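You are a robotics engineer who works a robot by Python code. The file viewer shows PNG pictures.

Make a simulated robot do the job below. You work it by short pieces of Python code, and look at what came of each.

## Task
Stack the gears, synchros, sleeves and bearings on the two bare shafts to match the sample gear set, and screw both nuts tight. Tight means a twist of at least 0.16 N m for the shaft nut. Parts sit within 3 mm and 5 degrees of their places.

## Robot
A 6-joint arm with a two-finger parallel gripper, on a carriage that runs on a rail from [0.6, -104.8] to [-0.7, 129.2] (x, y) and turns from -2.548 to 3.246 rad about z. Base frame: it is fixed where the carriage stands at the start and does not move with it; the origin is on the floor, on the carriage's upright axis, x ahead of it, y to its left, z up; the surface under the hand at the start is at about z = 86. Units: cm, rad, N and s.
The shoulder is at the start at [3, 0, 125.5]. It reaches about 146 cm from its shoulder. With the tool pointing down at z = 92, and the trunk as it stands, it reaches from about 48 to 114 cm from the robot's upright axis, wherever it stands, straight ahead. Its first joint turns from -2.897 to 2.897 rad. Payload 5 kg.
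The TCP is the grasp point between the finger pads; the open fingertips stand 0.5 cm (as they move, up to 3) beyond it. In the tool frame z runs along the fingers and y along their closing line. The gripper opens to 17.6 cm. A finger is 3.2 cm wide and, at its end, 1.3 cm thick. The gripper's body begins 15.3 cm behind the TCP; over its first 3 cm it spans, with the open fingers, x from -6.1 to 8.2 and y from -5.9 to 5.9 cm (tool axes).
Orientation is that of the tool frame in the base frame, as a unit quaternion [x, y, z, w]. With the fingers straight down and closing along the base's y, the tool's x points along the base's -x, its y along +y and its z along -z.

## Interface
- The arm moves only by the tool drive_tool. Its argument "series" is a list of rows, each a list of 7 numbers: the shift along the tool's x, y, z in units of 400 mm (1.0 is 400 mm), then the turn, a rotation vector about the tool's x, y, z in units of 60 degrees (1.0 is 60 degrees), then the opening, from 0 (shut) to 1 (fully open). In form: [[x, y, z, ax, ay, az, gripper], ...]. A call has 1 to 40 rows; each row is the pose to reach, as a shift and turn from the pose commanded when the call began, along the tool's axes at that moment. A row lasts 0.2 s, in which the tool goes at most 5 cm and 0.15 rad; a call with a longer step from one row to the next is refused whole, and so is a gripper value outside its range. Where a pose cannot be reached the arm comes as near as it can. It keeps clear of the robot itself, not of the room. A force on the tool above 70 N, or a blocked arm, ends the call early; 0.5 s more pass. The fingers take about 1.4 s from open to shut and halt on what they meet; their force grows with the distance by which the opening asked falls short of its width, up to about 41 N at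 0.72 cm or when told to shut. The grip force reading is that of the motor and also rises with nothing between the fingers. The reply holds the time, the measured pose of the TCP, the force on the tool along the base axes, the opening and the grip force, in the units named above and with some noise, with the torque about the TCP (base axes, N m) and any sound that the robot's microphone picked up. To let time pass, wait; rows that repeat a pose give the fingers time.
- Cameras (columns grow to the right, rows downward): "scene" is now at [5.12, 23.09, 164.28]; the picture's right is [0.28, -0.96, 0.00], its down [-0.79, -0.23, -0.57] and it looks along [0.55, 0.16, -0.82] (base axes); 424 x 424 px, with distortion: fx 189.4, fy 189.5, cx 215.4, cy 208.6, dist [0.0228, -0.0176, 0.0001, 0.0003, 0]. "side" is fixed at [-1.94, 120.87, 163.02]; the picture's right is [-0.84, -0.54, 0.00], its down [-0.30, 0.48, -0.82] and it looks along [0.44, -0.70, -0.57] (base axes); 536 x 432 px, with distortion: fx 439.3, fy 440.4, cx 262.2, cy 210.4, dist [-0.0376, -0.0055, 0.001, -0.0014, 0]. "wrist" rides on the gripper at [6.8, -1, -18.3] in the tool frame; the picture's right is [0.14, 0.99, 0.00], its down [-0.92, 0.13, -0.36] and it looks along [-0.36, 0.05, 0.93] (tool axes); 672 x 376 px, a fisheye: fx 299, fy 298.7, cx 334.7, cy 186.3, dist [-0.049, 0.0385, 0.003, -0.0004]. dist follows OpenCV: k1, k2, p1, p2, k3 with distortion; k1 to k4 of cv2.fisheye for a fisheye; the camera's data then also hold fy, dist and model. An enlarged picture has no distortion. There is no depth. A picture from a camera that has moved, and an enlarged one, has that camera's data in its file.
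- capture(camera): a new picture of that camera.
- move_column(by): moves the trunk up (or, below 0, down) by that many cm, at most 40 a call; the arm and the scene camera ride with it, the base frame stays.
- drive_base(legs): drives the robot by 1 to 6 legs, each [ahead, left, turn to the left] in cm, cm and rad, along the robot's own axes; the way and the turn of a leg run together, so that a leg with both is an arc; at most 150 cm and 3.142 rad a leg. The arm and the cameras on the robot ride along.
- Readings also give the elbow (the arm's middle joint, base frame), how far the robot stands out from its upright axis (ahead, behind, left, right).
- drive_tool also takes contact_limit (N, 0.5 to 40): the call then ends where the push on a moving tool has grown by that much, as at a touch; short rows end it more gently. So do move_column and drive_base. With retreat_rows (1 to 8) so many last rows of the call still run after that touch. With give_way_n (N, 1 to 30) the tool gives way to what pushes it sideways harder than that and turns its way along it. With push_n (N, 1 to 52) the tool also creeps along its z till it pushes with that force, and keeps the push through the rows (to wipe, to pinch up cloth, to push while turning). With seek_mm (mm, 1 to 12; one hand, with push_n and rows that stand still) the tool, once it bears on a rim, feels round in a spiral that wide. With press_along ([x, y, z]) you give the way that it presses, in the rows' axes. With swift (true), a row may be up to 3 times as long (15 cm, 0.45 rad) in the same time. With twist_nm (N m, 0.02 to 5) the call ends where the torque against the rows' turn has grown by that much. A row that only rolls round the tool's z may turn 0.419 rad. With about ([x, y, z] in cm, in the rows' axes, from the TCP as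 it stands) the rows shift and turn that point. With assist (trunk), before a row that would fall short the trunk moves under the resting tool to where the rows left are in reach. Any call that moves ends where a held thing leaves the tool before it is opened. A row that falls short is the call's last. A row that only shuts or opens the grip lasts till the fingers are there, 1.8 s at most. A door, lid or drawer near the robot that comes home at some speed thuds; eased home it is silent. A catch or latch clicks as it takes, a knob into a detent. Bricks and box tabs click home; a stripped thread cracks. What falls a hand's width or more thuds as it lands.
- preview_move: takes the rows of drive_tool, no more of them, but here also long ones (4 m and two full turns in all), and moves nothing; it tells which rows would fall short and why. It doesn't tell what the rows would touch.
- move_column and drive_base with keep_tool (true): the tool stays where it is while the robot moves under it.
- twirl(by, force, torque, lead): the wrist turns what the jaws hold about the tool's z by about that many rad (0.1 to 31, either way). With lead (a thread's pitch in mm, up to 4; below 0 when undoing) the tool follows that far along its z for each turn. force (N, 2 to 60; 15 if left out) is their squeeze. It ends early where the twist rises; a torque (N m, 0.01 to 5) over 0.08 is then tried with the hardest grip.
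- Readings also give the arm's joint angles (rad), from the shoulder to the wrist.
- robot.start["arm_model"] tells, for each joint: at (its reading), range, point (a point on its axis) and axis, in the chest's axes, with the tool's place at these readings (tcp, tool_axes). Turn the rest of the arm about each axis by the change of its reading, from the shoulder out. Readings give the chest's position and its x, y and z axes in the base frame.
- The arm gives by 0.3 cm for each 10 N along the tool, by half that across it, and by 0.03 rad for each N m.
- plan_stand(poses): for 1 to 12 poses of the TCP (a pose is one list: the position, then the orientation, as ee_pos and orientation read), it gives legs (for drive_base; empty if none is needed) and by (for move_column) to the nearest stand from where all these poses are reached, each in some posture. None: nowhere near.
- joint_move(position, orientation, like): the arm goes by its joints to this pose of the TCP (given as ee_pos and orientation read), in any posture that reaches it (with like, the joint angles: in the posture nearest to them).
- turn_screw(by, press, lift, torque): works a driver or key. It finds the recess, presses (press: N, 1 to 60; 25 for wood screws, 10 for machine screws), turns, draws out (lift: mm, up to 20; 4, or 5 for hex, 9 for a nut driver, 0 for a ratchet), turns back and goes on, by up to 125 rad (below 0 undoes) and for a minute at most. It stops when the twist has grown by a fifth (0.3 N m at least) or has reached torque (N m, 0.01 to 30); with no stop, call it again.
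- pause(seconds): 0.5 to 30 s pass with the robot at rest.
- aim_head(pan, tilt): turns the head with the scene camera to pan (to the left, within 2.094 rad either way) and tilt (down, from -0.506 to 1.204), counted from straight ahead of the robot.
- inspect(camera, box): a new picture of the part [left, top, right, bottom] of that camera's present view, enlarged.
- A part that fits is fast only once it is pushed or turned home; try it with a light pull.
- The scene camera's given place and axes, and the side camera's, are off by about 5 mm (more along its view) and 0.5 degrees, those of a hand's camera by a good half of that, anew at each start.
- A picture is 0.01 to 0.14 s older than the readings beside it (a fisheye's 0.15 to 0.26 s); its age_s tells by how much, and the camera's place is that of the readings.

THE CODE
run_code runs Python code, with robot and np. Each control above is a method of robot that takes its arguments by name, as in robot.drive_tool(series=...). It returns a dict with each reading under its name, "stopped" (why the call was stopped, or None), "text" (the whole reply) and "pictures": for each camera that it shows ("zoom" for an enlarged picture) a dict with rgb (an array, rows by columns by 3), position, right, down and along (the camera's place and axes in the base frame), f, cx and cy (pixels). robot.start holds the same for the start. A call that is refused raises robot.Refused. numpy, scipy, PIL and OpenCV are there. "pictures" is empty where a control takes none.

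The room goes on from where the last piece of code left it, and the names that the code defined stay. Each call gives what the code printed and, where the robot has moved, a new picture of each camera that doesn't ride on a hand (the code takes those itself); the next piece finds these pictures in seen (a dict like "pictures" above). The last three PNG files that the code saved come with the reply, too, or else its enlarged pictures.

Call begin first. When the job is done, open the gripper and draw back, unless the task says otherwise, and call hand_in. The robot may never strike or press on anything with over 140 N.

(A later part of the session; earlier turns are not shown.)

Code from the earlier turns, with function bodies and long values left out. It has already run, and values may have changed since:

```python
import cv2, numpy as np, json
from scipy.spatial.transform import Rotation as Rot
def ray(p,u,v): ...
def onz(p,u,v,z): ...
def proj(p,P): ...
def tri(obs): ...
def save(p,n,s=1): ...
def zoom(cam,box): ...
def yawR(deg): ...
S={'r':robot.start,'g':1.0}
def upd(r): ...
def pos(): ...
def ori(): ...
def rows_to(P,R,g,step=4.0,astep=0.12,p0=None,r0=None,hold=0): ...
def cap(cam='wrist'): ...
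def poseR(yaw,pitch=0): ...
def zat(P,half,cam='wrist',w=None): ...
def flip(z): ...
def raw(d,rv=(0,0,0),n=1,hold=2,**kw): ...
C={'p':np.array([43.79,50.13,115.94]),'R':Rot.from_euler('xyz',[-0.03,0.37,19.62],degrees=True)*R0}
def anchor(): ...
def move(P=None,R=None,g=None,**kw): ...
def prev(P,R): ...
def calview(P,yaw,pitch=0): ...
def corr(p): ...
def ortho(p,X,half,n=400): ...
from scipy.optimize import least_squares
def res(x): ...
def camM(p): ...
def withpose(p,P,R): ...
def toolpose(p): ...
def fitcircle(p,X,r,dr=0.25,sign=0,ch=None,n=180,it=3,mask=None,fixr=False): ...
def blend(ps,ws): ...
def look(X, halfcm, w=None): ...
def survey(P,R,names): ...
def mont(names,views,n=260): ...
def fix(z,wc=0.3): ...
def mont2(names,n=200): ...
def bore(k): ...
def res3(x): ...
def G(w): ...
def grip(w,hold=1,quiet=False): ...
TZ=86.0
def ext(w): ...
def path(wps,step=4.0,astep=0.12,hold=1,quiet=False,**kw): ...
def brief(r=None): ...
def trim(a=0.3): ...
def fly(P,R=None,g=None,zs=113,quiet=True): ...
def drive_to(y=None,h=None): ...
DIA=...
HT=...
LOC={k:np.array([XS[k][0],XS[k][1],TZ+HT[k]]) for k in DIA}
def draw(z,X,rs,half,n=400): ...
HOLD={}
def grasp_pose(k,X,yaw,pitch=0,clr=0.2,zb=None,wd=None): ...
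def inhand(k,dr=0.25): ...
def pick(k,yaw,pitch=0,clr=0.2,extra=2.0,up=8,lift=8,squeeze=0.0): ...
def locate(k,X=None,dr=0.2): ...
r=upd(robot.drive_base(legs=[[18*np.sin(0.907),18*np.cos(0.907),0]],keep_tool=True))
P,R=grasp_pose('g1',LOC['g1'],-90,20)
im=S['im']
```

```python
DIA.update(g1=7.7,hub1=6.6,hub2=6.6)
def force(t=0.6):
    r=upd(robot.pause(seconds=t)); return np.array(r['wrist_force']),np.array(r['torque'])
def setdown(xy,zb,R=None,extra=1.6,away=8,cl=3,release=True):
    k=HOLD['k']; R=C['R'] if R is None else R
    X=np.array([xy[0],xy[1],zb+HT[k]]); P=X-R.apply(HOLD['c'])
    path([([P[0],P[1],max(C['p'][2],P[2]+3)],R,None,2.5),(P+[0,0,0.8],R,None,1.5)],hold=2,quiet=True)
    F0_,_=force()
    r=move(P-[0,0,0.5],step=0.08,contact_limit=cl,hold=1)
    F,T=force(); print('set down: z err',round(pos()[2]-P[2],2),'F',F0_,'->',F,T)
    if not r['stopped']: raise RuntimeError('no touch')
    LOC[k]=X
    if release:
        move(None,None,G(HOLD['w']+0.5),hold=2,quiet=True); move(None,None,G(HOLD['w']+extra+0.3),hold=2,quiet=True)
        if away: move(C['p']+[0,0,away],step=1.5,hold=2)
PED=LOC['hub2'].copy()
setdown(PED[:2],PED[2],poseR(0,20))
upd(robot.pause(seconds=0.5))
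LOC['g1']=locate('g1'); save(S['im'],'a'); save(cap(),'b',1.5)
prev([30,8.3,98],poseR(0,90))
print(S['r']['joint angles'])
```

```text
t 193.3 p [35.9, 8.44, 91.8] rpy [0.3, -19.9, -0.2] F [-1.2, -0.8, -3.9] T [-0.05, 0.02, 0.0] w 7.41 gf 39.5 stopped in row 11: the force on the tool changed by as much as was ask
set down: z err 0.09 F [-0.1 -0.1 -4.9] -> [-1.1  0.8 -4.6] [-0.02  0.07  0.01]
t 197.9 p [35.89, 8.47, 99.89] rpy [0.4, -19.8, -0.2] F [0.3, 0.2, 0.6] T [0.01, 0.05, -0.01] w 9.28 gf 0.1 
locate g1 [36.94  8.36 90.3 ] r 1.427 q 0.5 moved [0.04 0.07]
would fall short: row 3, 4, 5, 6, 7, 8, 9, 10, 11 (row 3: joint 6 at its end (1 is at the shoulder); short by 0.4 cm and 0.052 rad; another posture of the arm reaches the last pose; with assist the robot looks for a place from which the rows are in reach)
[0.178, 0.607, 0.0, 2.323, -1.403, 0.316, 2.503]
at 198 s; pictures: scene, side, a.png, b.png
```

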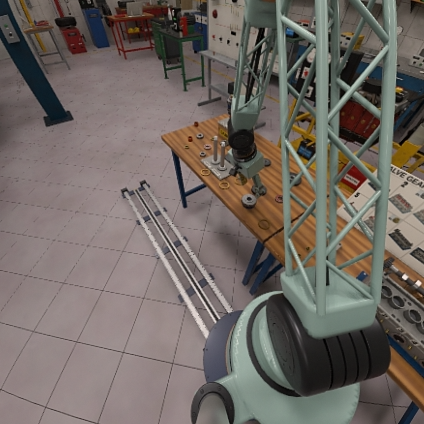

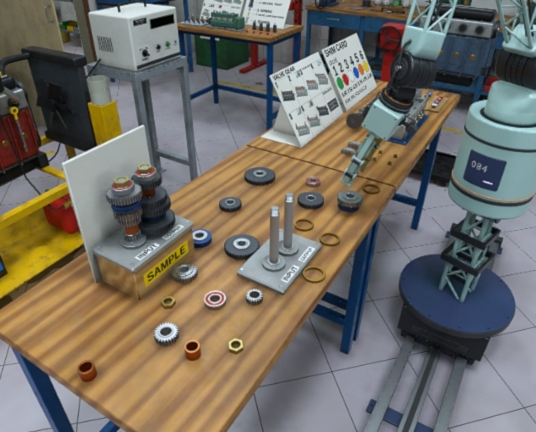

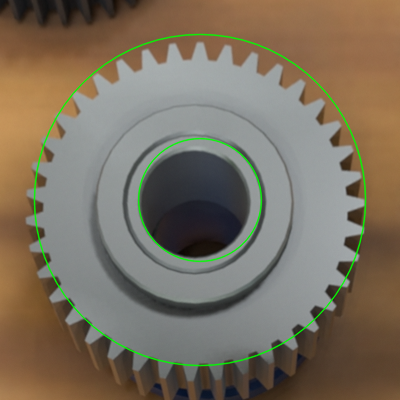

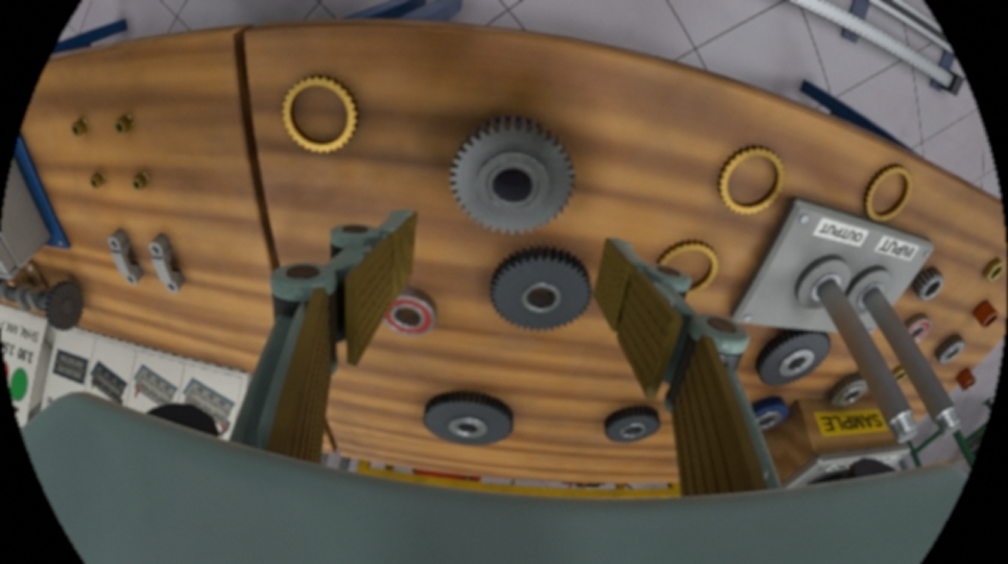

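```python
AM=robot.start['arm_model']
def fk(q,chest=None,h=None):
    r=S['r']; cp=np.array(r['chest position'] if chest is None else chest,float)
    if h is None: h=np.arctan2(r['chest axes'][0][1],r['chest axes'][0][0])
    R=Rot.identity(); t=np.zeros(3); pts=[]
    for i in range(7):
        a=np.array(AM['axis'][i],float); p=np.array(AM['point'][i],float); pts.append(R.apply(p)+t)
        if np.linalg.norm(a)<0.5: continue
        Ri=Rot.from_rotvec(a/np.linalg.norm(a)*(q[i]-AM['at'][i])); t=t+R.apply(p-Ri.apply(p)); R=R*Ri
    Rz=Rot.from_euler('z',h)
    return Rz.apply(R.apply(AM['tcp'])+t)+cp, Rz*R*Rot.from_matrix(np.array(AM['tool_axes']).T), Rz.apply(pts)+cp
IDX=[0,1,3,4,5,6]
def ik(P,R,q0=None,chest=None,h=None):
    q0=np.array(S['r']['joint angles'] if q0 is None else q0,float)
    def f(x):
        q=q0.copy(); q[IDX]=x; p,r,_=fk(q,chest,h); return np.r_[p-P,30*(r*R.inv()).as_rotvec(),0.01*(x-q0[IDX])]
    s=least_squares(f,q0[IDX]); q=q0.copy(); q[IDX]=s.x; return q,np.linalg.norm(s.fun[:6])
print(fk(S['r']['joint angles'])[0],pos())
for cy in (-45,-55,-65):
  for cz in (125.5,115,105):
    for yaw in (0,20):
        q,e=ik([36.85,8.4,89.2],poseR(180+yaw,-90),[0,0.9,0,2,-1.5,1.5,0],[0.2,cy,cz],1.3)
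        print(cy,cz,yaw,q.round(2),round(e,2),fk(q,[0.2,cy,cz],1.3)[2][[3,5]].round(0).tolist())
```

```text
[ 35.92506811   8.56590821 100.04011259] [35.89  8.46 99.89]
-45 125.5 0 [-0.22  1.37  0.    2.17 -1.62  1.59  0.39] 0.0 [[4.0, 22.0, 134.0], [4.0, 8.0, 89.0]]
-45 125.5 20 [-0.16  1.45  0.    2.36 -1.95  1.85  0.62] 0.0 [[9.0, 22.0, 129.0], [6.0, -3.0, 89.0]]
-45 115 0 [-0.22  1.19  0.    2.29 -1.62  1.59  0.34] 0.0 [[4.0, 20.0, 135.0], [4.0, 8.0, 89.0]]
-45 115 20 [-0.16  1.27  0.    2.5  -1.96  1.84  0.58] 0.0 [[8.0, 21.0, 130.0], [6.0, -3.0, 89.0]]
-45 105 0 [-0.22  1.01  0.    2.37 -1.62  1.58  0.24] 0.0 [[4.0, 15.0, 136.0], [4.0, 8.0, 89.0]]
-45 105 20 [-0.16  1.07  0.    2.6  -1.98  1.8   0.48] 0.0 [[8.0, 17.0, 132.0], [6.0, -3.0, 89.0]]
-55 125.5 0 [-0.23  1.33  0.    1.98 -1.61  1.58  0.17] 0.0 [[4.0, 12.0, 136.0], [4.0, 8.0, 89.0]]
-55 125.5 20 [-0.18  1.37  0.    2.19 -1.98  1.75  0.39] 0.0 [[7.0, 12.0, 134.0], [6.0, -3.0, 89.0]]
-55 115 0 [-0.23  1.17  0.    2.09 -1.61  1.58  0.11] 0.0 [[4.0, 9.0, 136.0], [4.0, 8.0, 89.0]]
-55 115 20 [-0.18  1.19  0.    2.32 -1.99  1.73  0.34] 0.0 [[7.0, 10.0, 135.0], [6.0, -3.0, 89.0]]
-55 105 0 [-0.23  1.    0.    2.16 -1.61  1.57  0.02] 0.0 [[3.0, 5.0, 136.0], [4.0, 8.0, 89.0]]
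-55 105 20 [-0.18  1.01  0.    2.4  -2.    1.68  0.24] 0.0 [[6.0, 5.0, 136.0], [6.0, -3.0, 89.0]]
-65 125.5 0 [-0.23  1.34  0.    1.76 -1.61  1.57 -0.04] 0.0 [[3.0, 2.0, 136.0], [4.0, 8.0, 89.0]]
-65 125.5 20 [-0.19  1.34  0.    2.01 -1.99  1.65  0.18] 0.0 [[6.0, 2.0, 136.0], [6.0, -3.0, 89.0]]
-65 115 0 [-0.23  1.18  0.    1.87 -1.61  1.57 -0.09] 0.0 [[3.0, -0.0, 136.0], [4.0, 8.0, 89.0]]
-65 115 20 [-0.19  1.17  0.    2.12 -1.99  1.63  0.13] 0.0 [[6.0, -1.0, 136.0], [6.0, -3.0, 89.0]]
-65 105 0 [-0.23  1.03  0.    1.94 -1.61  1.56 -0.18] 0.0 [[3.0, -4.0, 135.0], [4.0, 8.0, 89.0]]
-65 105 20 [-0.19  1.    0.    2.19 -2.    1.59  0.04] 0.0 [[5.0, -5.0, 136.0], [6.0, -3.0, 89.0]]
at 198 s; pictures: none, as the robot has not moved
```

```python
def hough(p,X,r,span=0.5,rtol=0.04):
    X=np.array(X,float); half=r+span+0.2; n=int(2*half/0.02); s=2*half/n
    im=cv2.GaussianBlur(ortho(p,X,half,n).astype(np.float32),(0,0),1.0)
    gx=cv2.Sobel(im,cv2.CV_32F,1,0); gy=cv2.Sobel(im,cv2.CV_32F,0,1); best=None
    m=int(np.ceil((r+rtol)/s))+2; yy,xx=np.mgrid[-m:m+1,-m:m+1]; rr=np.hypot(xx,yy)+1e-6
    Jxx=(gx*gx).sum(2);Jyy=(gy*gy).sum(2);Jxy=(gx*gy).sum(2); mag=np.sqrt(Jxx+Jyy)+1e-3; w=np.minimum(mag,120)/mag**2
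    for r_ in np.arange(r-rtol,r+rtol+1e-6,0.02):
        ring=np.exp(-0.5*(rr-r_/s)**2).astype(np.float32); ring/=ring.sum(); cx=xx/rr; cy=yy/rr
        acc=cv2.filter2D(Jxx*w,-1,(ring*cx*cx).astype(np.float32))+cv2.filter2D(Jyy*w,-1,(ring*cy*cy).astype(np.float32))+2*cv2.filter2D(Jxy*w,-1,(ring*cx*cy).astype(np.float32))
        k=int(span/s); c=n//2; sub=acc[c-k:c+k+1,c-k:c+k+1]; i,j=np.unravel_index(sub.argmax(),sub.shape)
        if best is None or sub[i,j]>best[0]: best=(sub[i,j],i+c-k,j+c-k,r_)
    _,i,j,r_=best
    return X+np.array([-(i-(n-1)/2)*s,-(j-(n-1)/2)*s,0]),r_
def bore(k): return 2.35 if k[0]=='r' else 1.05 if k[:3]=='nut' else 1.265
def findbore(z,k,X,span=0.6):
    Xh,r_=hough(z,X,bore(k),span); return fitcircle(z,Xh,r_,dr=0.06,it=2)
def locate(k,X=None,dr=0.2):
    X=LOC[k] if X is None else X
    z=look(X,DIA[k]/2+0.8); Xf,r_,q=findbore(z,k,X,0.4+dr)
    print('locate',k,Xf.round(2),'r',round(r_,3),'q',round(q,2),'moved',(Xf-X).round(2)[:2])
    if abs(r_-bore(k))>0.1: q=0
    S['z']=z; S['q']=q; S['im']=draw(z,Xf,[r_,DIA[k]/2],DIA[k]/2+0.8)
    return Xf
def inhand(k,dr=0.25):
    upd(robot.pause(seconds=0.5))
    w=fix(cap()); X=w['tp']+w['tR'].apply(HOLD['c'])
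    z=look(X,DIA[k]/2+0.8,w); Xf,r_,q=findbore(z,k,X,0.4+dr)
    c=z['tR'].inv().apply(Xf-z['tp']); print('inhand',k,c.round(2),'shift',(c-HOLD['c']).round(2),'r',round(r_,3),'q',round(q,2))
    S['z']=z; S['im']=draw(z,Xf,[r_,DIA[k]/2],DIA[k]/2+0.8); HOLD['seen']=c
    return c,q
LOC['g1']=locate('g1',np.array([36.9,8.3,90.3]))
def roll(a,astep=0.12,quiet=True):
    n=int(np.ceil(abs(a)/1.0)); R=C['R']
    return path([(None,R*Rot.from_rotvec([0,0,a*(i+1)/n]),None) for i in range(n)],astep=astep,quiet=quiet)
RUP=poseR(180,-90); RDN=poseR(0,90)
move([33,8.4,104],poseR(0,20),quiet=True); roll(-np.pi,0.14); print(S['r']['joint angles'])
prev([28,8.4,100],RUP)
move([28,8.4,100],RUP,astep=0.1); trim(); print(S['r']['joint angles'])
move([28,8.4,93],RUP,step=1.5,hold=2); trim()
save(cap(),'a',1.5); save(zoom('side',[300,130,470,280]),'b',2)
```

```text
locate g1 [36.89  8.49 90.3 ] r 1.299 q 0.83 moved [-0.01  0.19]
[0.126, 0.527, 0.0, 2.337, -1.178, 0.347, -0.822]
every row is in reach
t 208.6 p [27.75, 8.54, 99.93] rpy [-68.2, 89.6, 111.8] F [0.1, -0.4, 0.1] T [0.01, -0.03, 0.02] w 9.28 gf 0.1 
[-0.393, 1.183, 0.0, 2.299, -1.447, 1.525, 0.346]
t 210.3 p [28.17, 8.6, 92.89] rpy [-90.0, 89.6, 90.0] F [0.0, -0.1, 0.5] T [-0.01, -0.01, 0.04] w 9.28 gf 0.1
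at 210 s; pictures: scene, side, a.png, b.png
```

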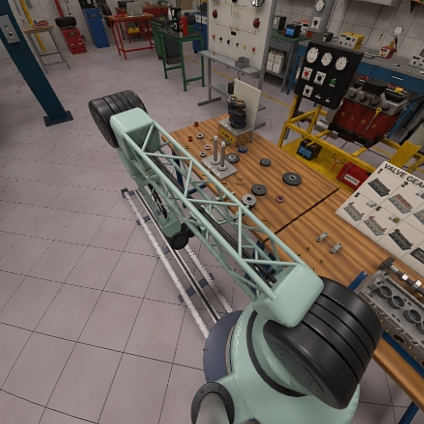

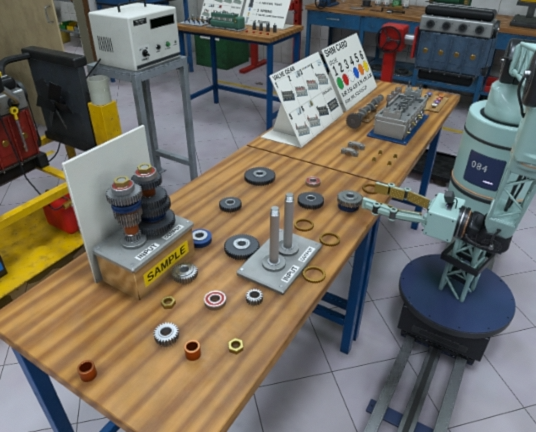

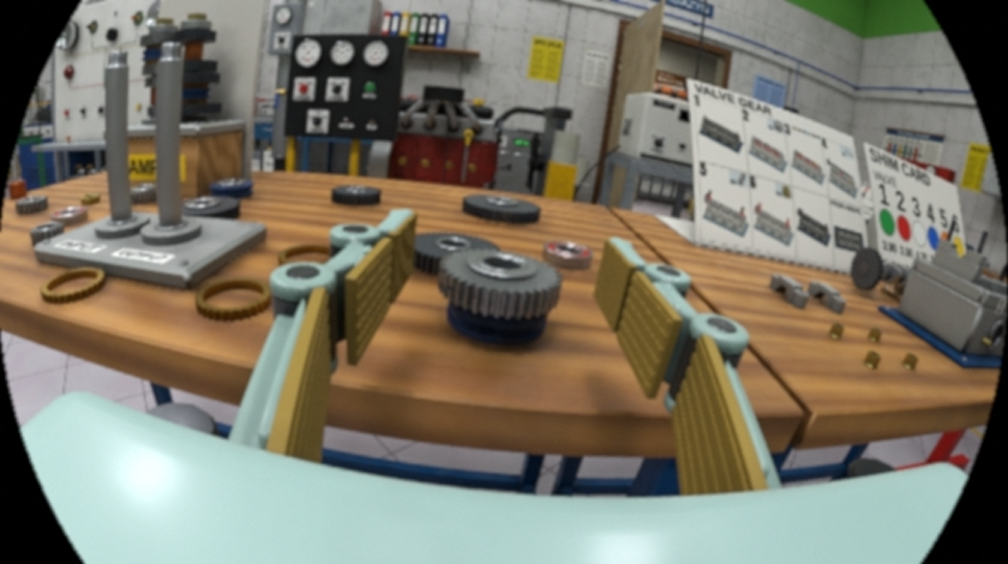

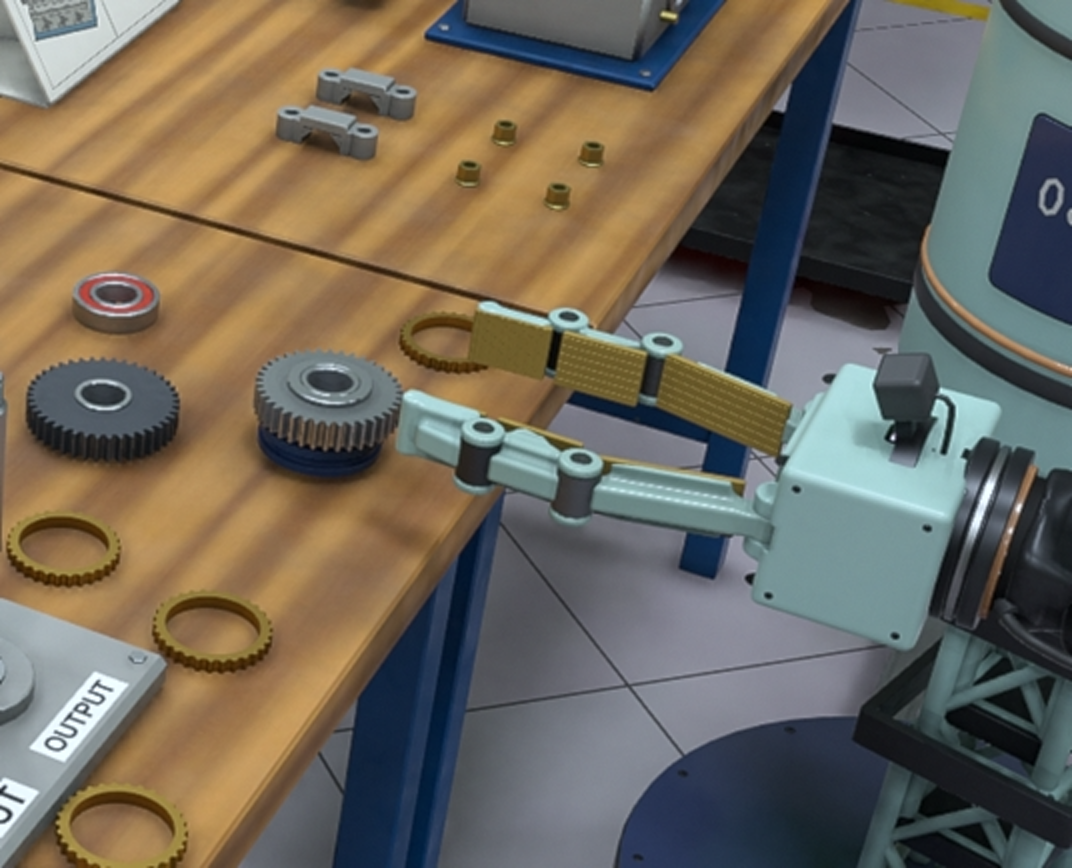

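```python
def side_grab(k):
    X=LOC[k]; zm=PED[2]+0.92; xt=X[0]-(ext(DIA[k])-1.8)
    move([27.5,X[1],zm+1.5],RUP,G(DIA[k]+2.0),step=1.5,hold=3,quiet=True)
    r=move([28,X[1],zm],step=0.4,contact_limit=5,quiet=True); assert not r['stopped']
    r=move([xt,X[1],zm],step=0.5,contact_limit=5,hold=2); assert not r['stopped']
    upd(robot.pause(seconds=0.5)); trim()
    w=fix(cap()); z=look(X,DIA[k]/2+2,w); save(z,'a')
    print('top centre should be at',proj(z,X), 'tcp',w['tp'].round(2))
    return z
z=side_grab('g1'); save(zoom('side',[320,170,420,240]),'b',2)
```

```text
t 216.5 p [35.78, 8.51, 89.04] rpy [0.0, 89.8, -180.0] F [0.3, -1.0, 1.0] T [-0.01, -0.01, 0.01] w 9.71 gf 0.0 
top centre should be at [[330.13313554 353.75352363]] tcp [35.79  8.48 89.09]
at 217 s; pictures: scene, side, a.png, b.png
```

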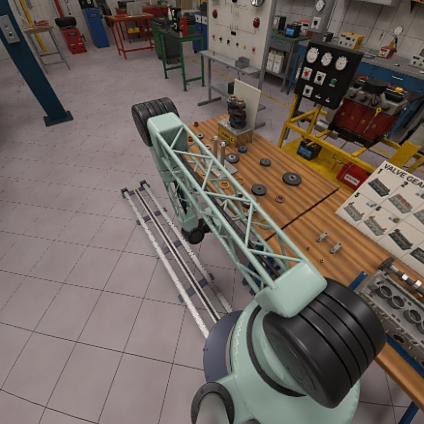

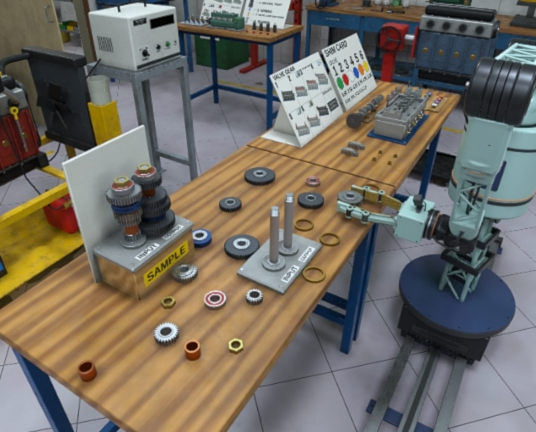

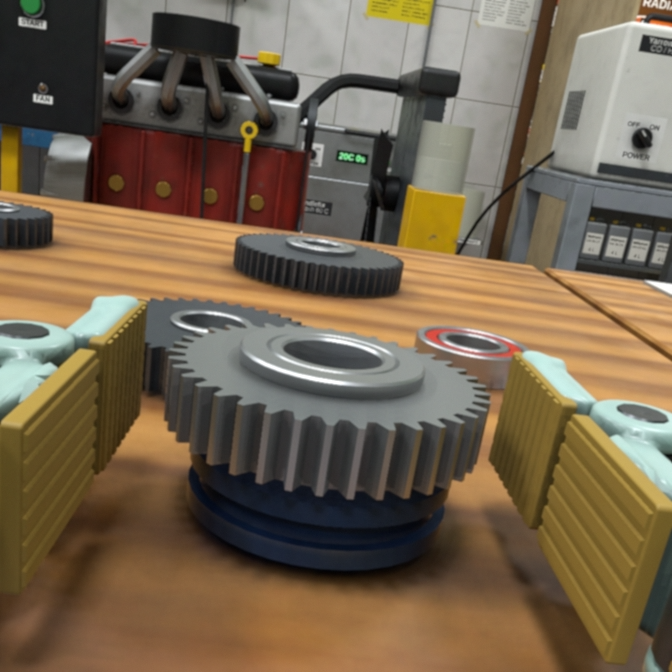

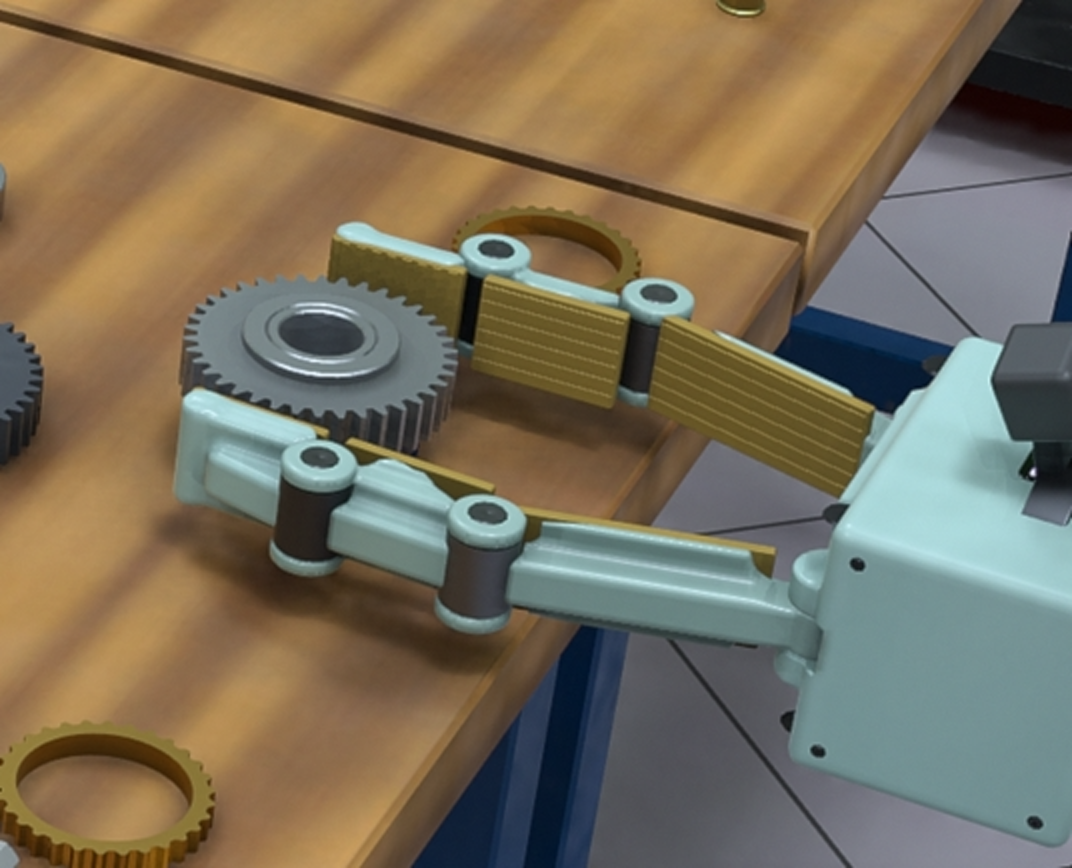

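```python
def side_flip(k):
    move(None,None,G(DIA[k]+0.4),hold=1,quiet=True); move(None,None,0,hold=3)
    HOLD.clear(); HOLD.update(k=k,w=S['r']['gripper_width'],P=C['p'].copy())
    p=C['p'].copy()
    path([(p+[0,0,1],None,None,0.35),(p+[0,0,13],None,None,1.5)],hold=2)
    upd(robot.pause(seconds=0.5))
    z1=zoom('wrist',[240,100,440,300])
    roll(-np.pi,0.1,quiet=False); move(None,RDN,hold=2); upd(robot.pause(seconds=0.5)); trim()
    z2=zoom('wrist',[240,100,440,300])
    save(np.hstack([z1['rgb'],z2['rgb']]),'a'); print(S['r']['joint angles'])
side_flip('g1'); save(zoom('side',[320,130,440,240]),'b',2)
```

```text
t 219.1 p [35.76, 8.51, 89.04] rpy [0.1, 89.9, 179.9] F [-0.3, -0.4, 0.9] T [0.0, 0.05, -0.03] w 7.32 gf 40.4 
t 221.8 p [35.87, 8.33, 102.35] rpy [-89.9, 89.8, 89.9] F [-0.6, 0.9, -5.3] T [-0.01, 0.02, -0.07] w 7.32 gf 40.3 
t 229.7 p [35.71, 8.43, 102.29] rpy [-90.0, -89.9, 90.0] F [-0.1, 0.6, -5.0] T [0.01, 0.06, -0.02] w 7.32 gf 40.3 
code11:35: UserWarning: Gimbal lock detected. Setting third angle to zero since it is not possible to uniquely determine all angles.
  def move(P=None,R=None,g=None,**kw): return path([(P,R,g)],**kw)
t 230.3 p [35.71, 8.43, 102.28] rpy [0.0, -90.0, 0.0] F [0.6, -0.6, -4.5] T [0.04, 0.01, -0.02] w 7.32 gf 40.0 
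[-0.236, 1.145, 0.0, 2.327, -1.595, 1.58, -2.812]
at 231 s; pictures: scene, side, a.png, b.png
```

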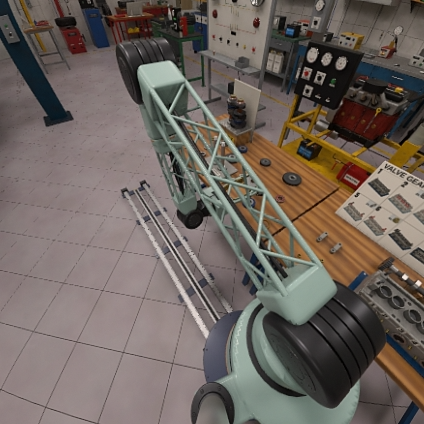

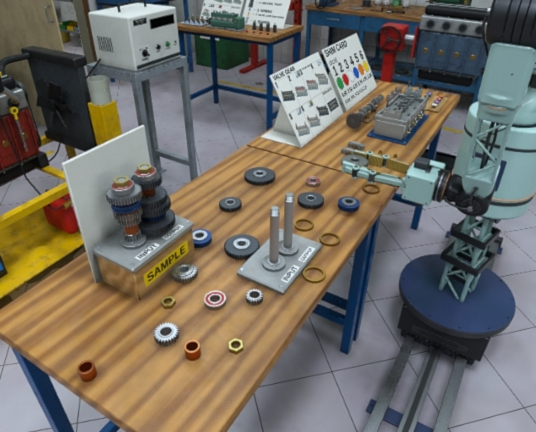

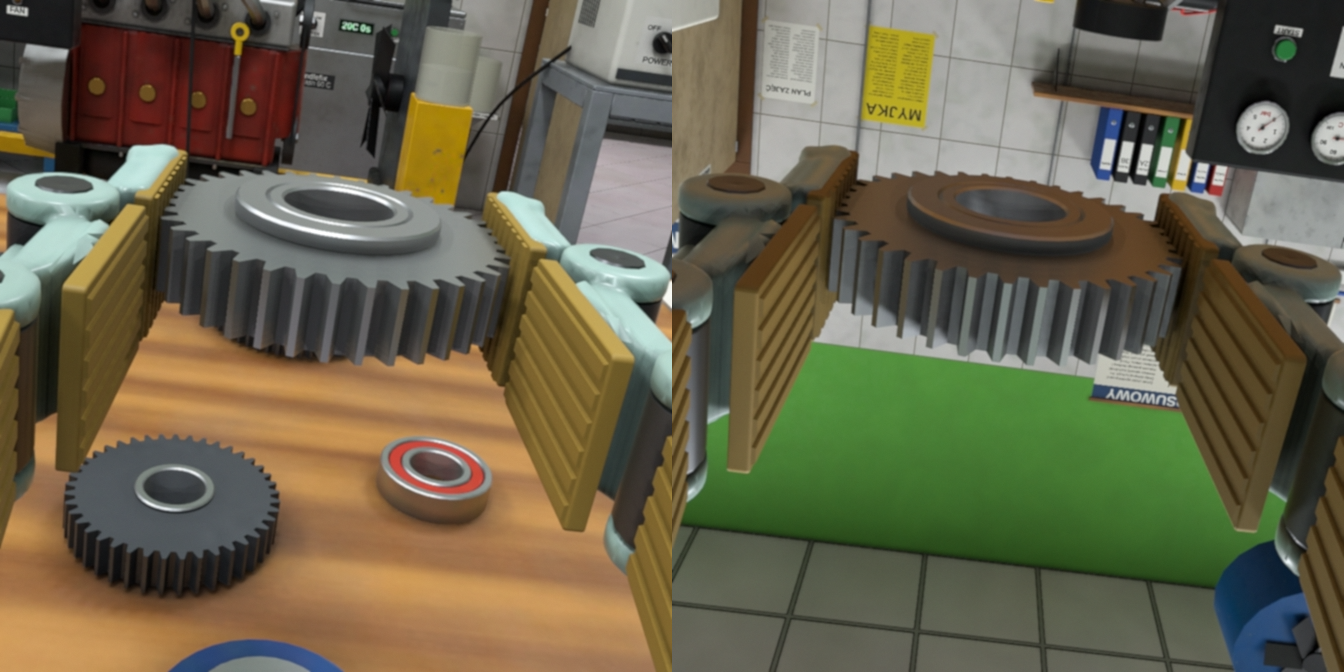

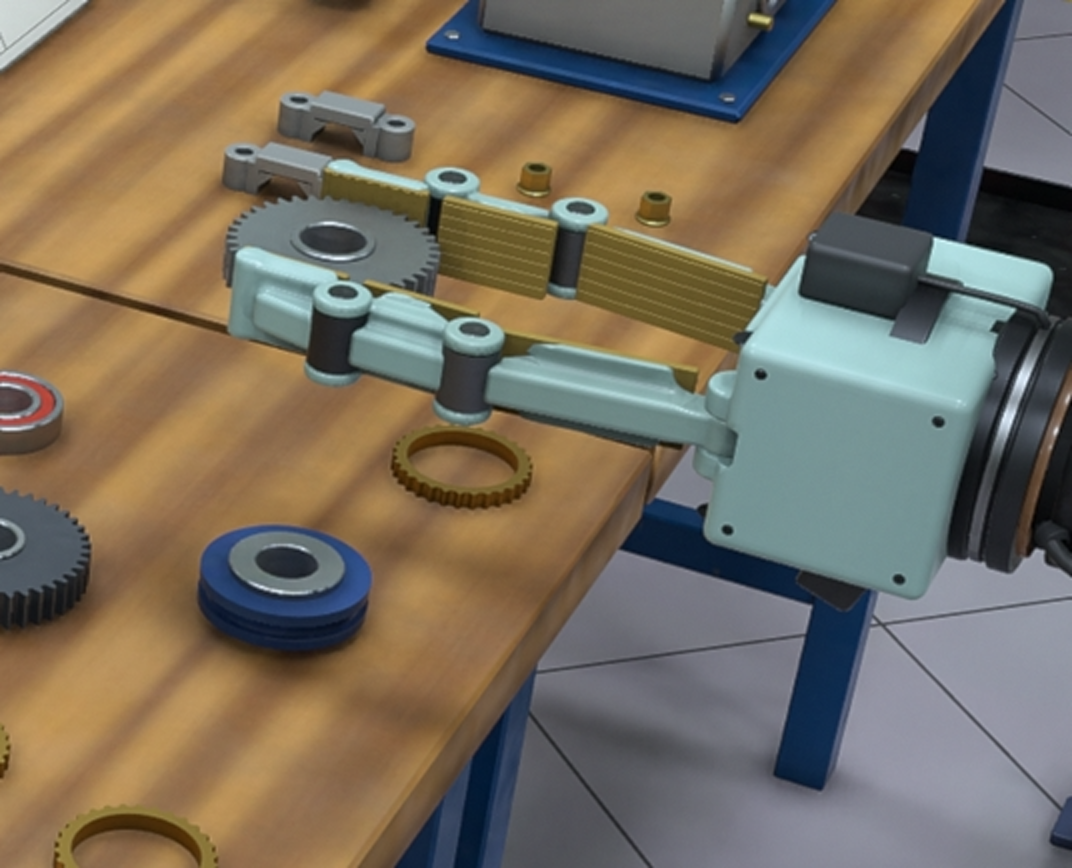

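```python
import warnings; warnings.filterwarnings('ignore')
def side_put(k):
    p=HOLD['P']
    move(p+[0,0,1.3],RDN,step=1.5,hold=2,quiet=True)
    F0_,_=force()
    r=move(p-[0,0,0.2],step=0.08,contact_limit=3.5,hold=1); F,T=force(); print('dz',round(pos()[2]-p[2],2),F0_,F,T)
    assert r['stopped']
    move(None,None,G(HOLD['w']+0.6),hold=2,quiet=True); move(None,None,G(HOLD['w']+2.4),hold=2,quiet=True)
    move(C['p']+[-1,0,7],step=1,quiet=True)
    move([33,8.4,104],RDN,step=2,quiet=True)
    # back to upright with the camera side turned away from the roll limit
    roll(np.pi/2,0.14)
    move([36,8.4,104],yawR(90),astep=0.1,hold=2); trim(); print(S['r']['joint angles'])
R_=RDN*Rot.from_rotvec([0,0,np.pi/2]); print(R_.as_matrix().round(2), (R_.inv()*yawR(90)).magnitude(), (R_.inv()*yawR(-90)).magnitude())
q=S['r']['joint angles']
for yy in (90,-90):
    q=np.array(S['r']['joint angles']); q[6]+=np.pi/2
    for t in np.linspace(0,1,6):
        q,e=ik([34,8.4,104],R_*Rot.from_rotvec(t*(R_.inv()*yawR(yy)).as_rotvec()),q); print(yy,q.round(2),round(e,2))
```

```text
[[ 0.  0.  1.]
 [ 1.  0.  0.]
 [-0.  1. -0.]] 3.141592653589793 1.5707963267948966
90 [-0.27  1.12  0.    2.35 -1.56  1.57 -1.25] 0.0
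90 [-0.19  1.17  0.    2.64 -2.04  1.8  -1.41] 0.0
90 [ 0.12  1.08  0.    2.84 -2.75  1.95 -2.08] 0.0
90 [ 0.4   0.72  0.    2.76 -3.3   1.19 -2.73] 0.0
90 [ 0.43  0.51  0.    2.49 -3.79  0.32 -2.72] 0.0
90 [ 0.32  0.54  0.    2.2  -3.14 -0.4  -3.73] 0.0
-90 [-0.27  1.12  0.    2.35 -1.56  1.57 -1.25] 0.0
-90 [-0.24  0.92  0.    2.42 -1.66  1.27 -1.37] 0.0
-90 [-0.14  0.74  0.    2.44 -1.71  0.95 -1.53] 0.0
-90 [-0.    0.6   0.    2.4  -1.63  0.6  -1.82] 0.0
-90 [ 0.16  0.53  0.    2.32 -1.07  0.33 -2.54] 0.0
-90 [ 0.32  0.54  0.    2.2   0.    0.4  -3.73] 0.0
at 231 s; pictures: none, as the robot has not moved
```

```python
_drive=robot.drive_tool
def drv(series,**kw):
    a=np.array(series)
    if np.abs(a[:,:3]).max()*40>8 or np.abs(a[:,3:6]).max()>0.25:
        t=robot.preview_move(series=series)['text']
        if 'every row is in reach' not in t: raise RuntimeError('preview: '+t)
    return robot.drive_tool(series=series,**kw)
def path(wps,step=4.0,astep=0.12,hold=1,quiet=False,**kw):
    rows=[]; pp,rr=C['p'],C['R']
    for wp in wps:
        P,R,g=wp[:3]; st=wp[3] if len(wp)>3 else step
        P=pp if P is None else np.array(P,float); R=rr if R is None else R
        if g is not None: S['g']=float(g)
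        rv=(rr.inv()*R).as_rotvec()
        n=int(max(1,np.ceil(np.linalg.norm(P-pp)/st-1e-6),np.ceil(np.linalg.norm(rv)/astep-1e-6)))
        for k in range(1,n+1): rows.append((pp+(P-pp)*k/n,rr*Rot.from_rotvec(rv*k/n),S['g']))
        pp,rr=P,R
    rows+=[rows[-1]]*hold
    while rows:
        p0,r0=C['p'],C['R']; n=0
        while n<min(40,len(rows)) and (r0.inv()*rows[n][1]).magnitude()<2.9: n+=1
        ch,rows=rows[:n],rows[n:]
        ser=[[float(x) for x in list(r0.inv().apply(P-p0)/40)+list((r0.inv()*R).as_rotvec()/(np.pi/3))+[g]] for P,R,g in ch]
        r=upd(drv(ser,**kw))
        C['p'],C['R']=ch[-1][0],ch[-1][1]
        off=np.linalg.norm(pos()-C['p']); aoff=(ori().inv()*C['R']).magnitude()
        if r['stopped'] or off>1.0 or aoff>0.05 or 'short' in r['text']:
            if r['stopped'] and "on the row's line" in r['stopped']:
                pts=[(p0,r0)]+[(c[0],c[1]) for c in ch]; best=None; pm,rm=pos(),ori()
                for a_,b_ in zip(pts[:-1],pts[1:]):
                    for t in np.linspace(0,1,11):
                        Pq=a_[0]+t*(b_[0]-a_[0]); Rq=a_[1]*Rot.from_rotvec(t*(a_[1].inv()*b_[1]).as_rotvec())
                        dd=np.linalg.norm(Pq-pm)**2+(10*(Rq.inv()*rm).magnitude())**2
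                        if best is None or dd<best[0]: best=(dd,Pq,Rq)
                C['p'],C['R']=best[1],best[2]
            else: anchor()
            brief(r)
            if not r['stopped']: print('OFF',off,aoff,r['text']); raise RuntimeError('fell short')
            if 'contact_limit' not in kw and 'twist_nm' not in kw: raise RuntimeError('stopped '+str(r['stopped']))
            return r
    if not quiet: brief(r)
    return r
def curyaw():
    # yaw of an upright tool, unwrapped to the wrist's range
    q=S['r']['joint angles']; h=np.arctan2(S['r']['chest axes'][0][1],S['r']['chest axes'][0][0])
    ref=np.degrees(h-q[0]-q[6]-q[4]*np.cos(q[5]))
    y=C['R'].apply([0,1,0]); a=np.degrees(np.arctan2(-y[0],y[1])); return a+360*np.round((ref-a)/360)
def turn_to(yaw,pitch=0,P=None,g=None,astep=0.14):
    y0=curyaw(); n=int(max(1,np.ceil(abs(yaw-y0)/60))); p0=C['p'].copy(); P=p0 if P is None else np.array(P,float)
    zt=C['R'].apply([0,0,1]); pit0=np.degrees(np.arcsin(np.clip(zt@Rot.from_euler('z',y0,degrees=True).apply([1,0,0]),-1,1)))
    r=path([(p0+(P-p0)*(i+1)/n,poseR(y0+(yaw-y0)*(i+1)/n,pit0+(pitch-pit0)*(i+1)/n),g) for i in range(n)],astep=astep,step=3.5,hold=2,quiet=True); trim(0.25); return r
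def side_put(k):
    p=HOLD['P']
    move(p+[0,0,1.3],RDN,step=1.5,hold=2,quiet=True)
    F0_,_=force()
    r=move(p-[0,0,0.2],step=0.08,contact_limit=3.5,hold=1); F,T=force(); print('dz',round(pos()[2]-p[2],2),F0_,F,T)
    assert r['stopped']
    move(None,None,G(HOLD['w']+0.6),hold=2,quiet=True); move(None,None,G(HOLD['w']+2.4),hold=2,quiet=True)
    move(C['p']+[-1,0,7],step=1,quiet=True)
    move([34,8.4,105],RDN,step=2,quiet=True)
    roll(np.pi,0.14)
    move([37,8.4,102],yawR(180),astep=0.1,hold=2); trim(); print(S['r']['joint angles'],curyaw())
side_put('g1')
turn_to(90)
LOC['g1']=locate('g1',np.array([36.9,8.4,90.3])); save(S['im'],'a'); save(cap(),'b',1.5)
```

```text
t 236.4 p [35.8, 8.48, 89.74] rpy [-90.0, -89.9, 90.0] F [0.9, -0.9, -6.4] T [-0.01, 0.05, -0.01] w 7.32 gf 40.3 stopped in row 12: the force on the tool changed by as much as was ask
dz 0.65 [ 0.1  0.6 -5.5] [ 0.2 -0.1 -5.2] [0.01 0.06 0.01]
t 252.9 p [36.9, 8.47, 102.06] rpy [0.0, 0.0, 179.9] F [-0.2, -0.6, 0.3] T [0.06, -0.02, 0.01] w 9.72 gf 0.1 
[0.36, 0.583, 0.0, 2.171, -0.003, 0.387, -2.189] 179.96562254375132
locate g1 [36.63  8.61 90.3 ] r 1.296 q 0.97 moved [-0.27  0.21]
at 256 s; pictures: scene, side, a.png, b.png
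```

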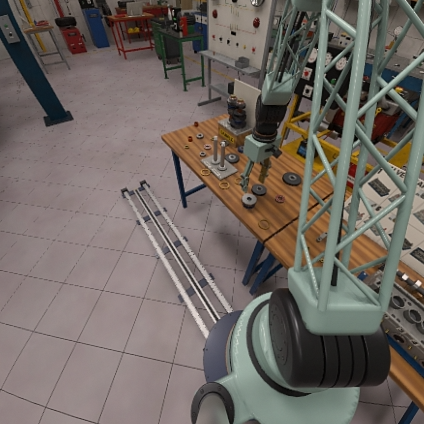

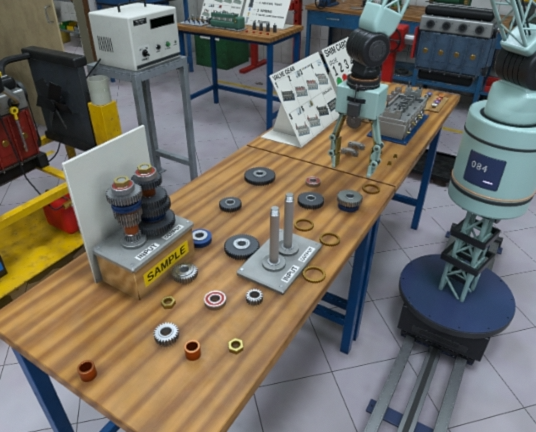

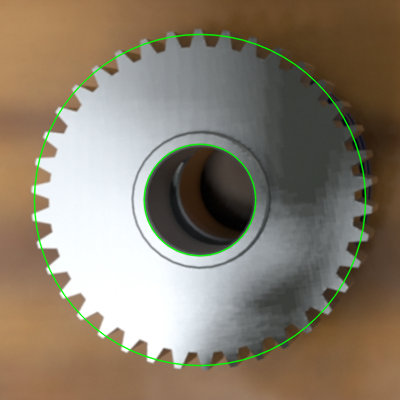

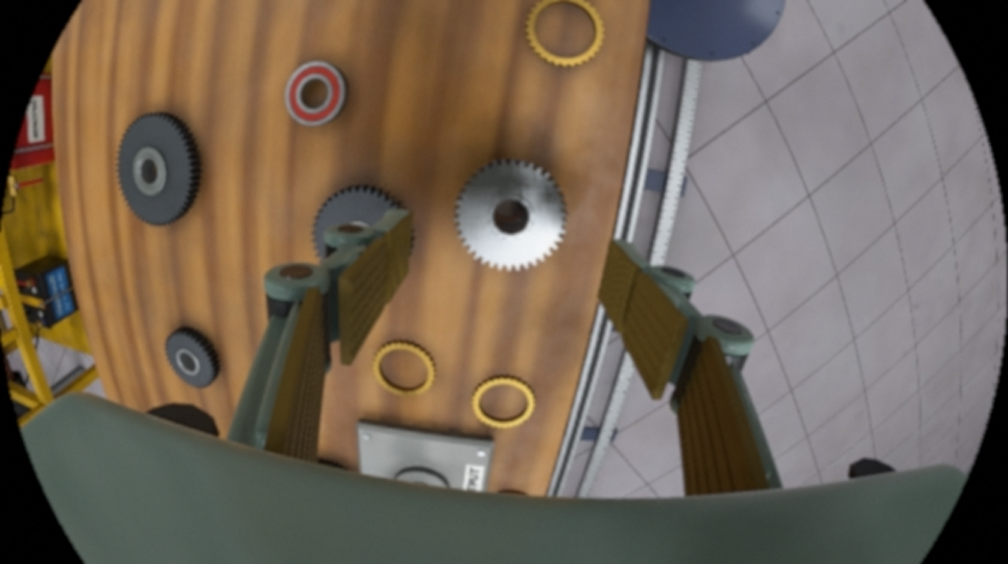

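```python
z1=S['z']; uv1=proj(z1,LOC['g1'])[0]
move([37,16,102],hold=3); upd(robot.pause(seconds=0.5))
X2=locate('g1'); z2=S['z']; uv2=proj(z2,X2)[0]
print(tri([(z1,*uv1),(z2,*uv2)]))
save(zoom('side',[325,180,375,220]),'b',1.5); save(S['im'],'a')
```

```text
t 257.2 p [37.01, 16.11, 102.12] rpy [-0.2, 0.2, 90.2] F [-0.7, -0.4, -0.3] T [-0.02, -0.02, -0.01] w 9.72 gf 0.1 
locate g1 [36.63  8.47 90.3 ] r 1.298 q 1.01 moved [ 0.   -0.13]
(array([36.6578198 ,  8.49076787, 90.81562684]), [0.0011942801252634982, 0.001194280125269169])
at 258 s; pictures: scene, side, b.png, a.png
```

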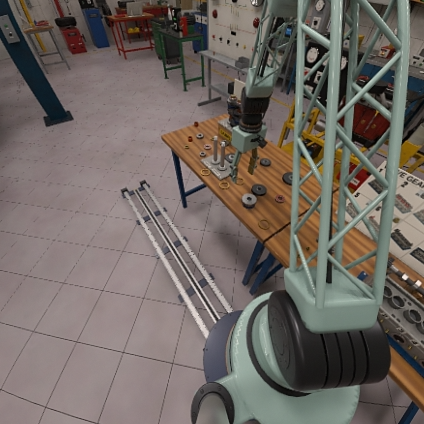

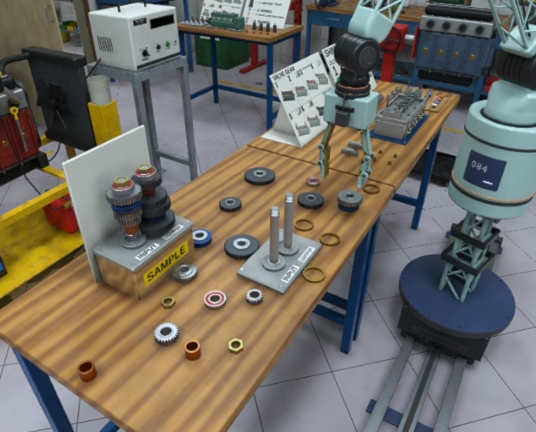

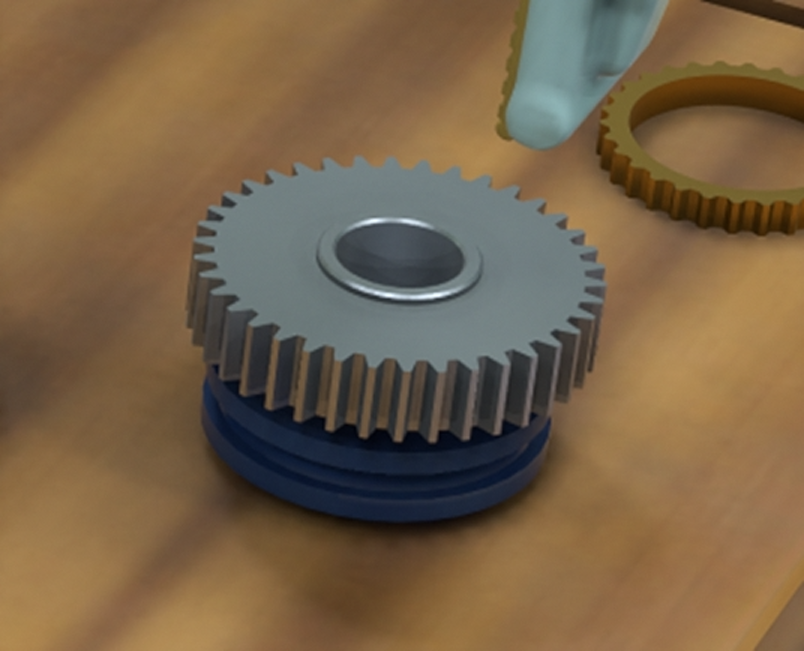

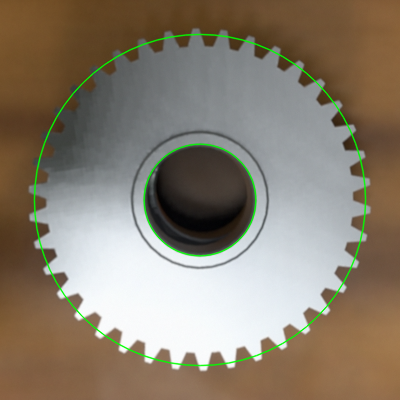

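```python
HT.update(g1=2.1,G1=2.1,g4=2.1,G3=2.1); DIA['g1']=7.8
LOC['g1']=np.array([36.65,8.5,90.45])
pick('g1',90,0,clr=0.5)
fly([58,22,100],yawR(90),zs=100)
setdown([58,22],TZ)
LOC['g1']=locate('g1'); im=S['im']
fly([53.5,43.6,104],yawR(0),G(12),zs=112)
LOC['G1']=locate('G1'); save(np.hstack([im,S['im']]),'a'); save(cap(),'b',1.5); print(S['r']['joint angles'])
```

```text
locate g1 [36.63  8.67 90.45] r 1.268 q 0.87 moved [-0.02  0.17]
locate g1 [36.63  8.6  90.45] r 1.266 q 0.74 moved [ 0.01 -0.08]
locate g1 [36.64  8.57 90.45] r 1.225 q 0.91 moved [ 0.01 -0.06]
t 267.2 p [36.48, 8.56, 91.8] rpy [-0.2, 0.1, 90.1] F [-0.3, 1.0, 1.0] T [-0.01, 0.08, 0.01] w 7.39 gf 39.9 
t 269.4 p [36.47, 8.63, 99.73] rpy [-0.2, 0.1, 90.1] F [-0.3, 0.2, -5.1] T [-0.02, -0.03, 0.03] w 7.39 gf 40.0 
inhand g1 [-0.04  0.02  1.3 ] shift [-0.01  0.09 -0.  ] r 1.265 q 0.64
t 278.1 p [58.11, 21.9, 89.42] rpy [-0.1, 0.1, 90.0] F [-0.5, 0.2, -5.5] T [0.0, -0.04, 0.01] w 7.39 gf 39.9 stopped in row 14: the force on the tool changed by as much as was ask
set down: z err 0.03 F [-0.3 -1.1 -6.1] -> [ 0.2  0.5 -4.5] [-0.01  0.01  0.  ]
t 282.7 p [57.93, 21.86, 97.45] rpy [-0.2, 0.0, 90.0] F [0.3, 0.1, -0.5] T [-0.02, -0.01, 0.04] w 9.32 gf 0.0 
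locate g1 [57.87 21.92 88.1 ] r 1.262 q 0.87 moved [-0.13 -0.08]
locate G1 [53.43 43.71 88.05] r 1.284 q 0.93 moved [-0.05  0.07]
[0.291, 0.995, 0.0, 1.107, 0.002, 1.038, 1.019]
at 288 s; pictures: scene, side, a.png, b.png
```

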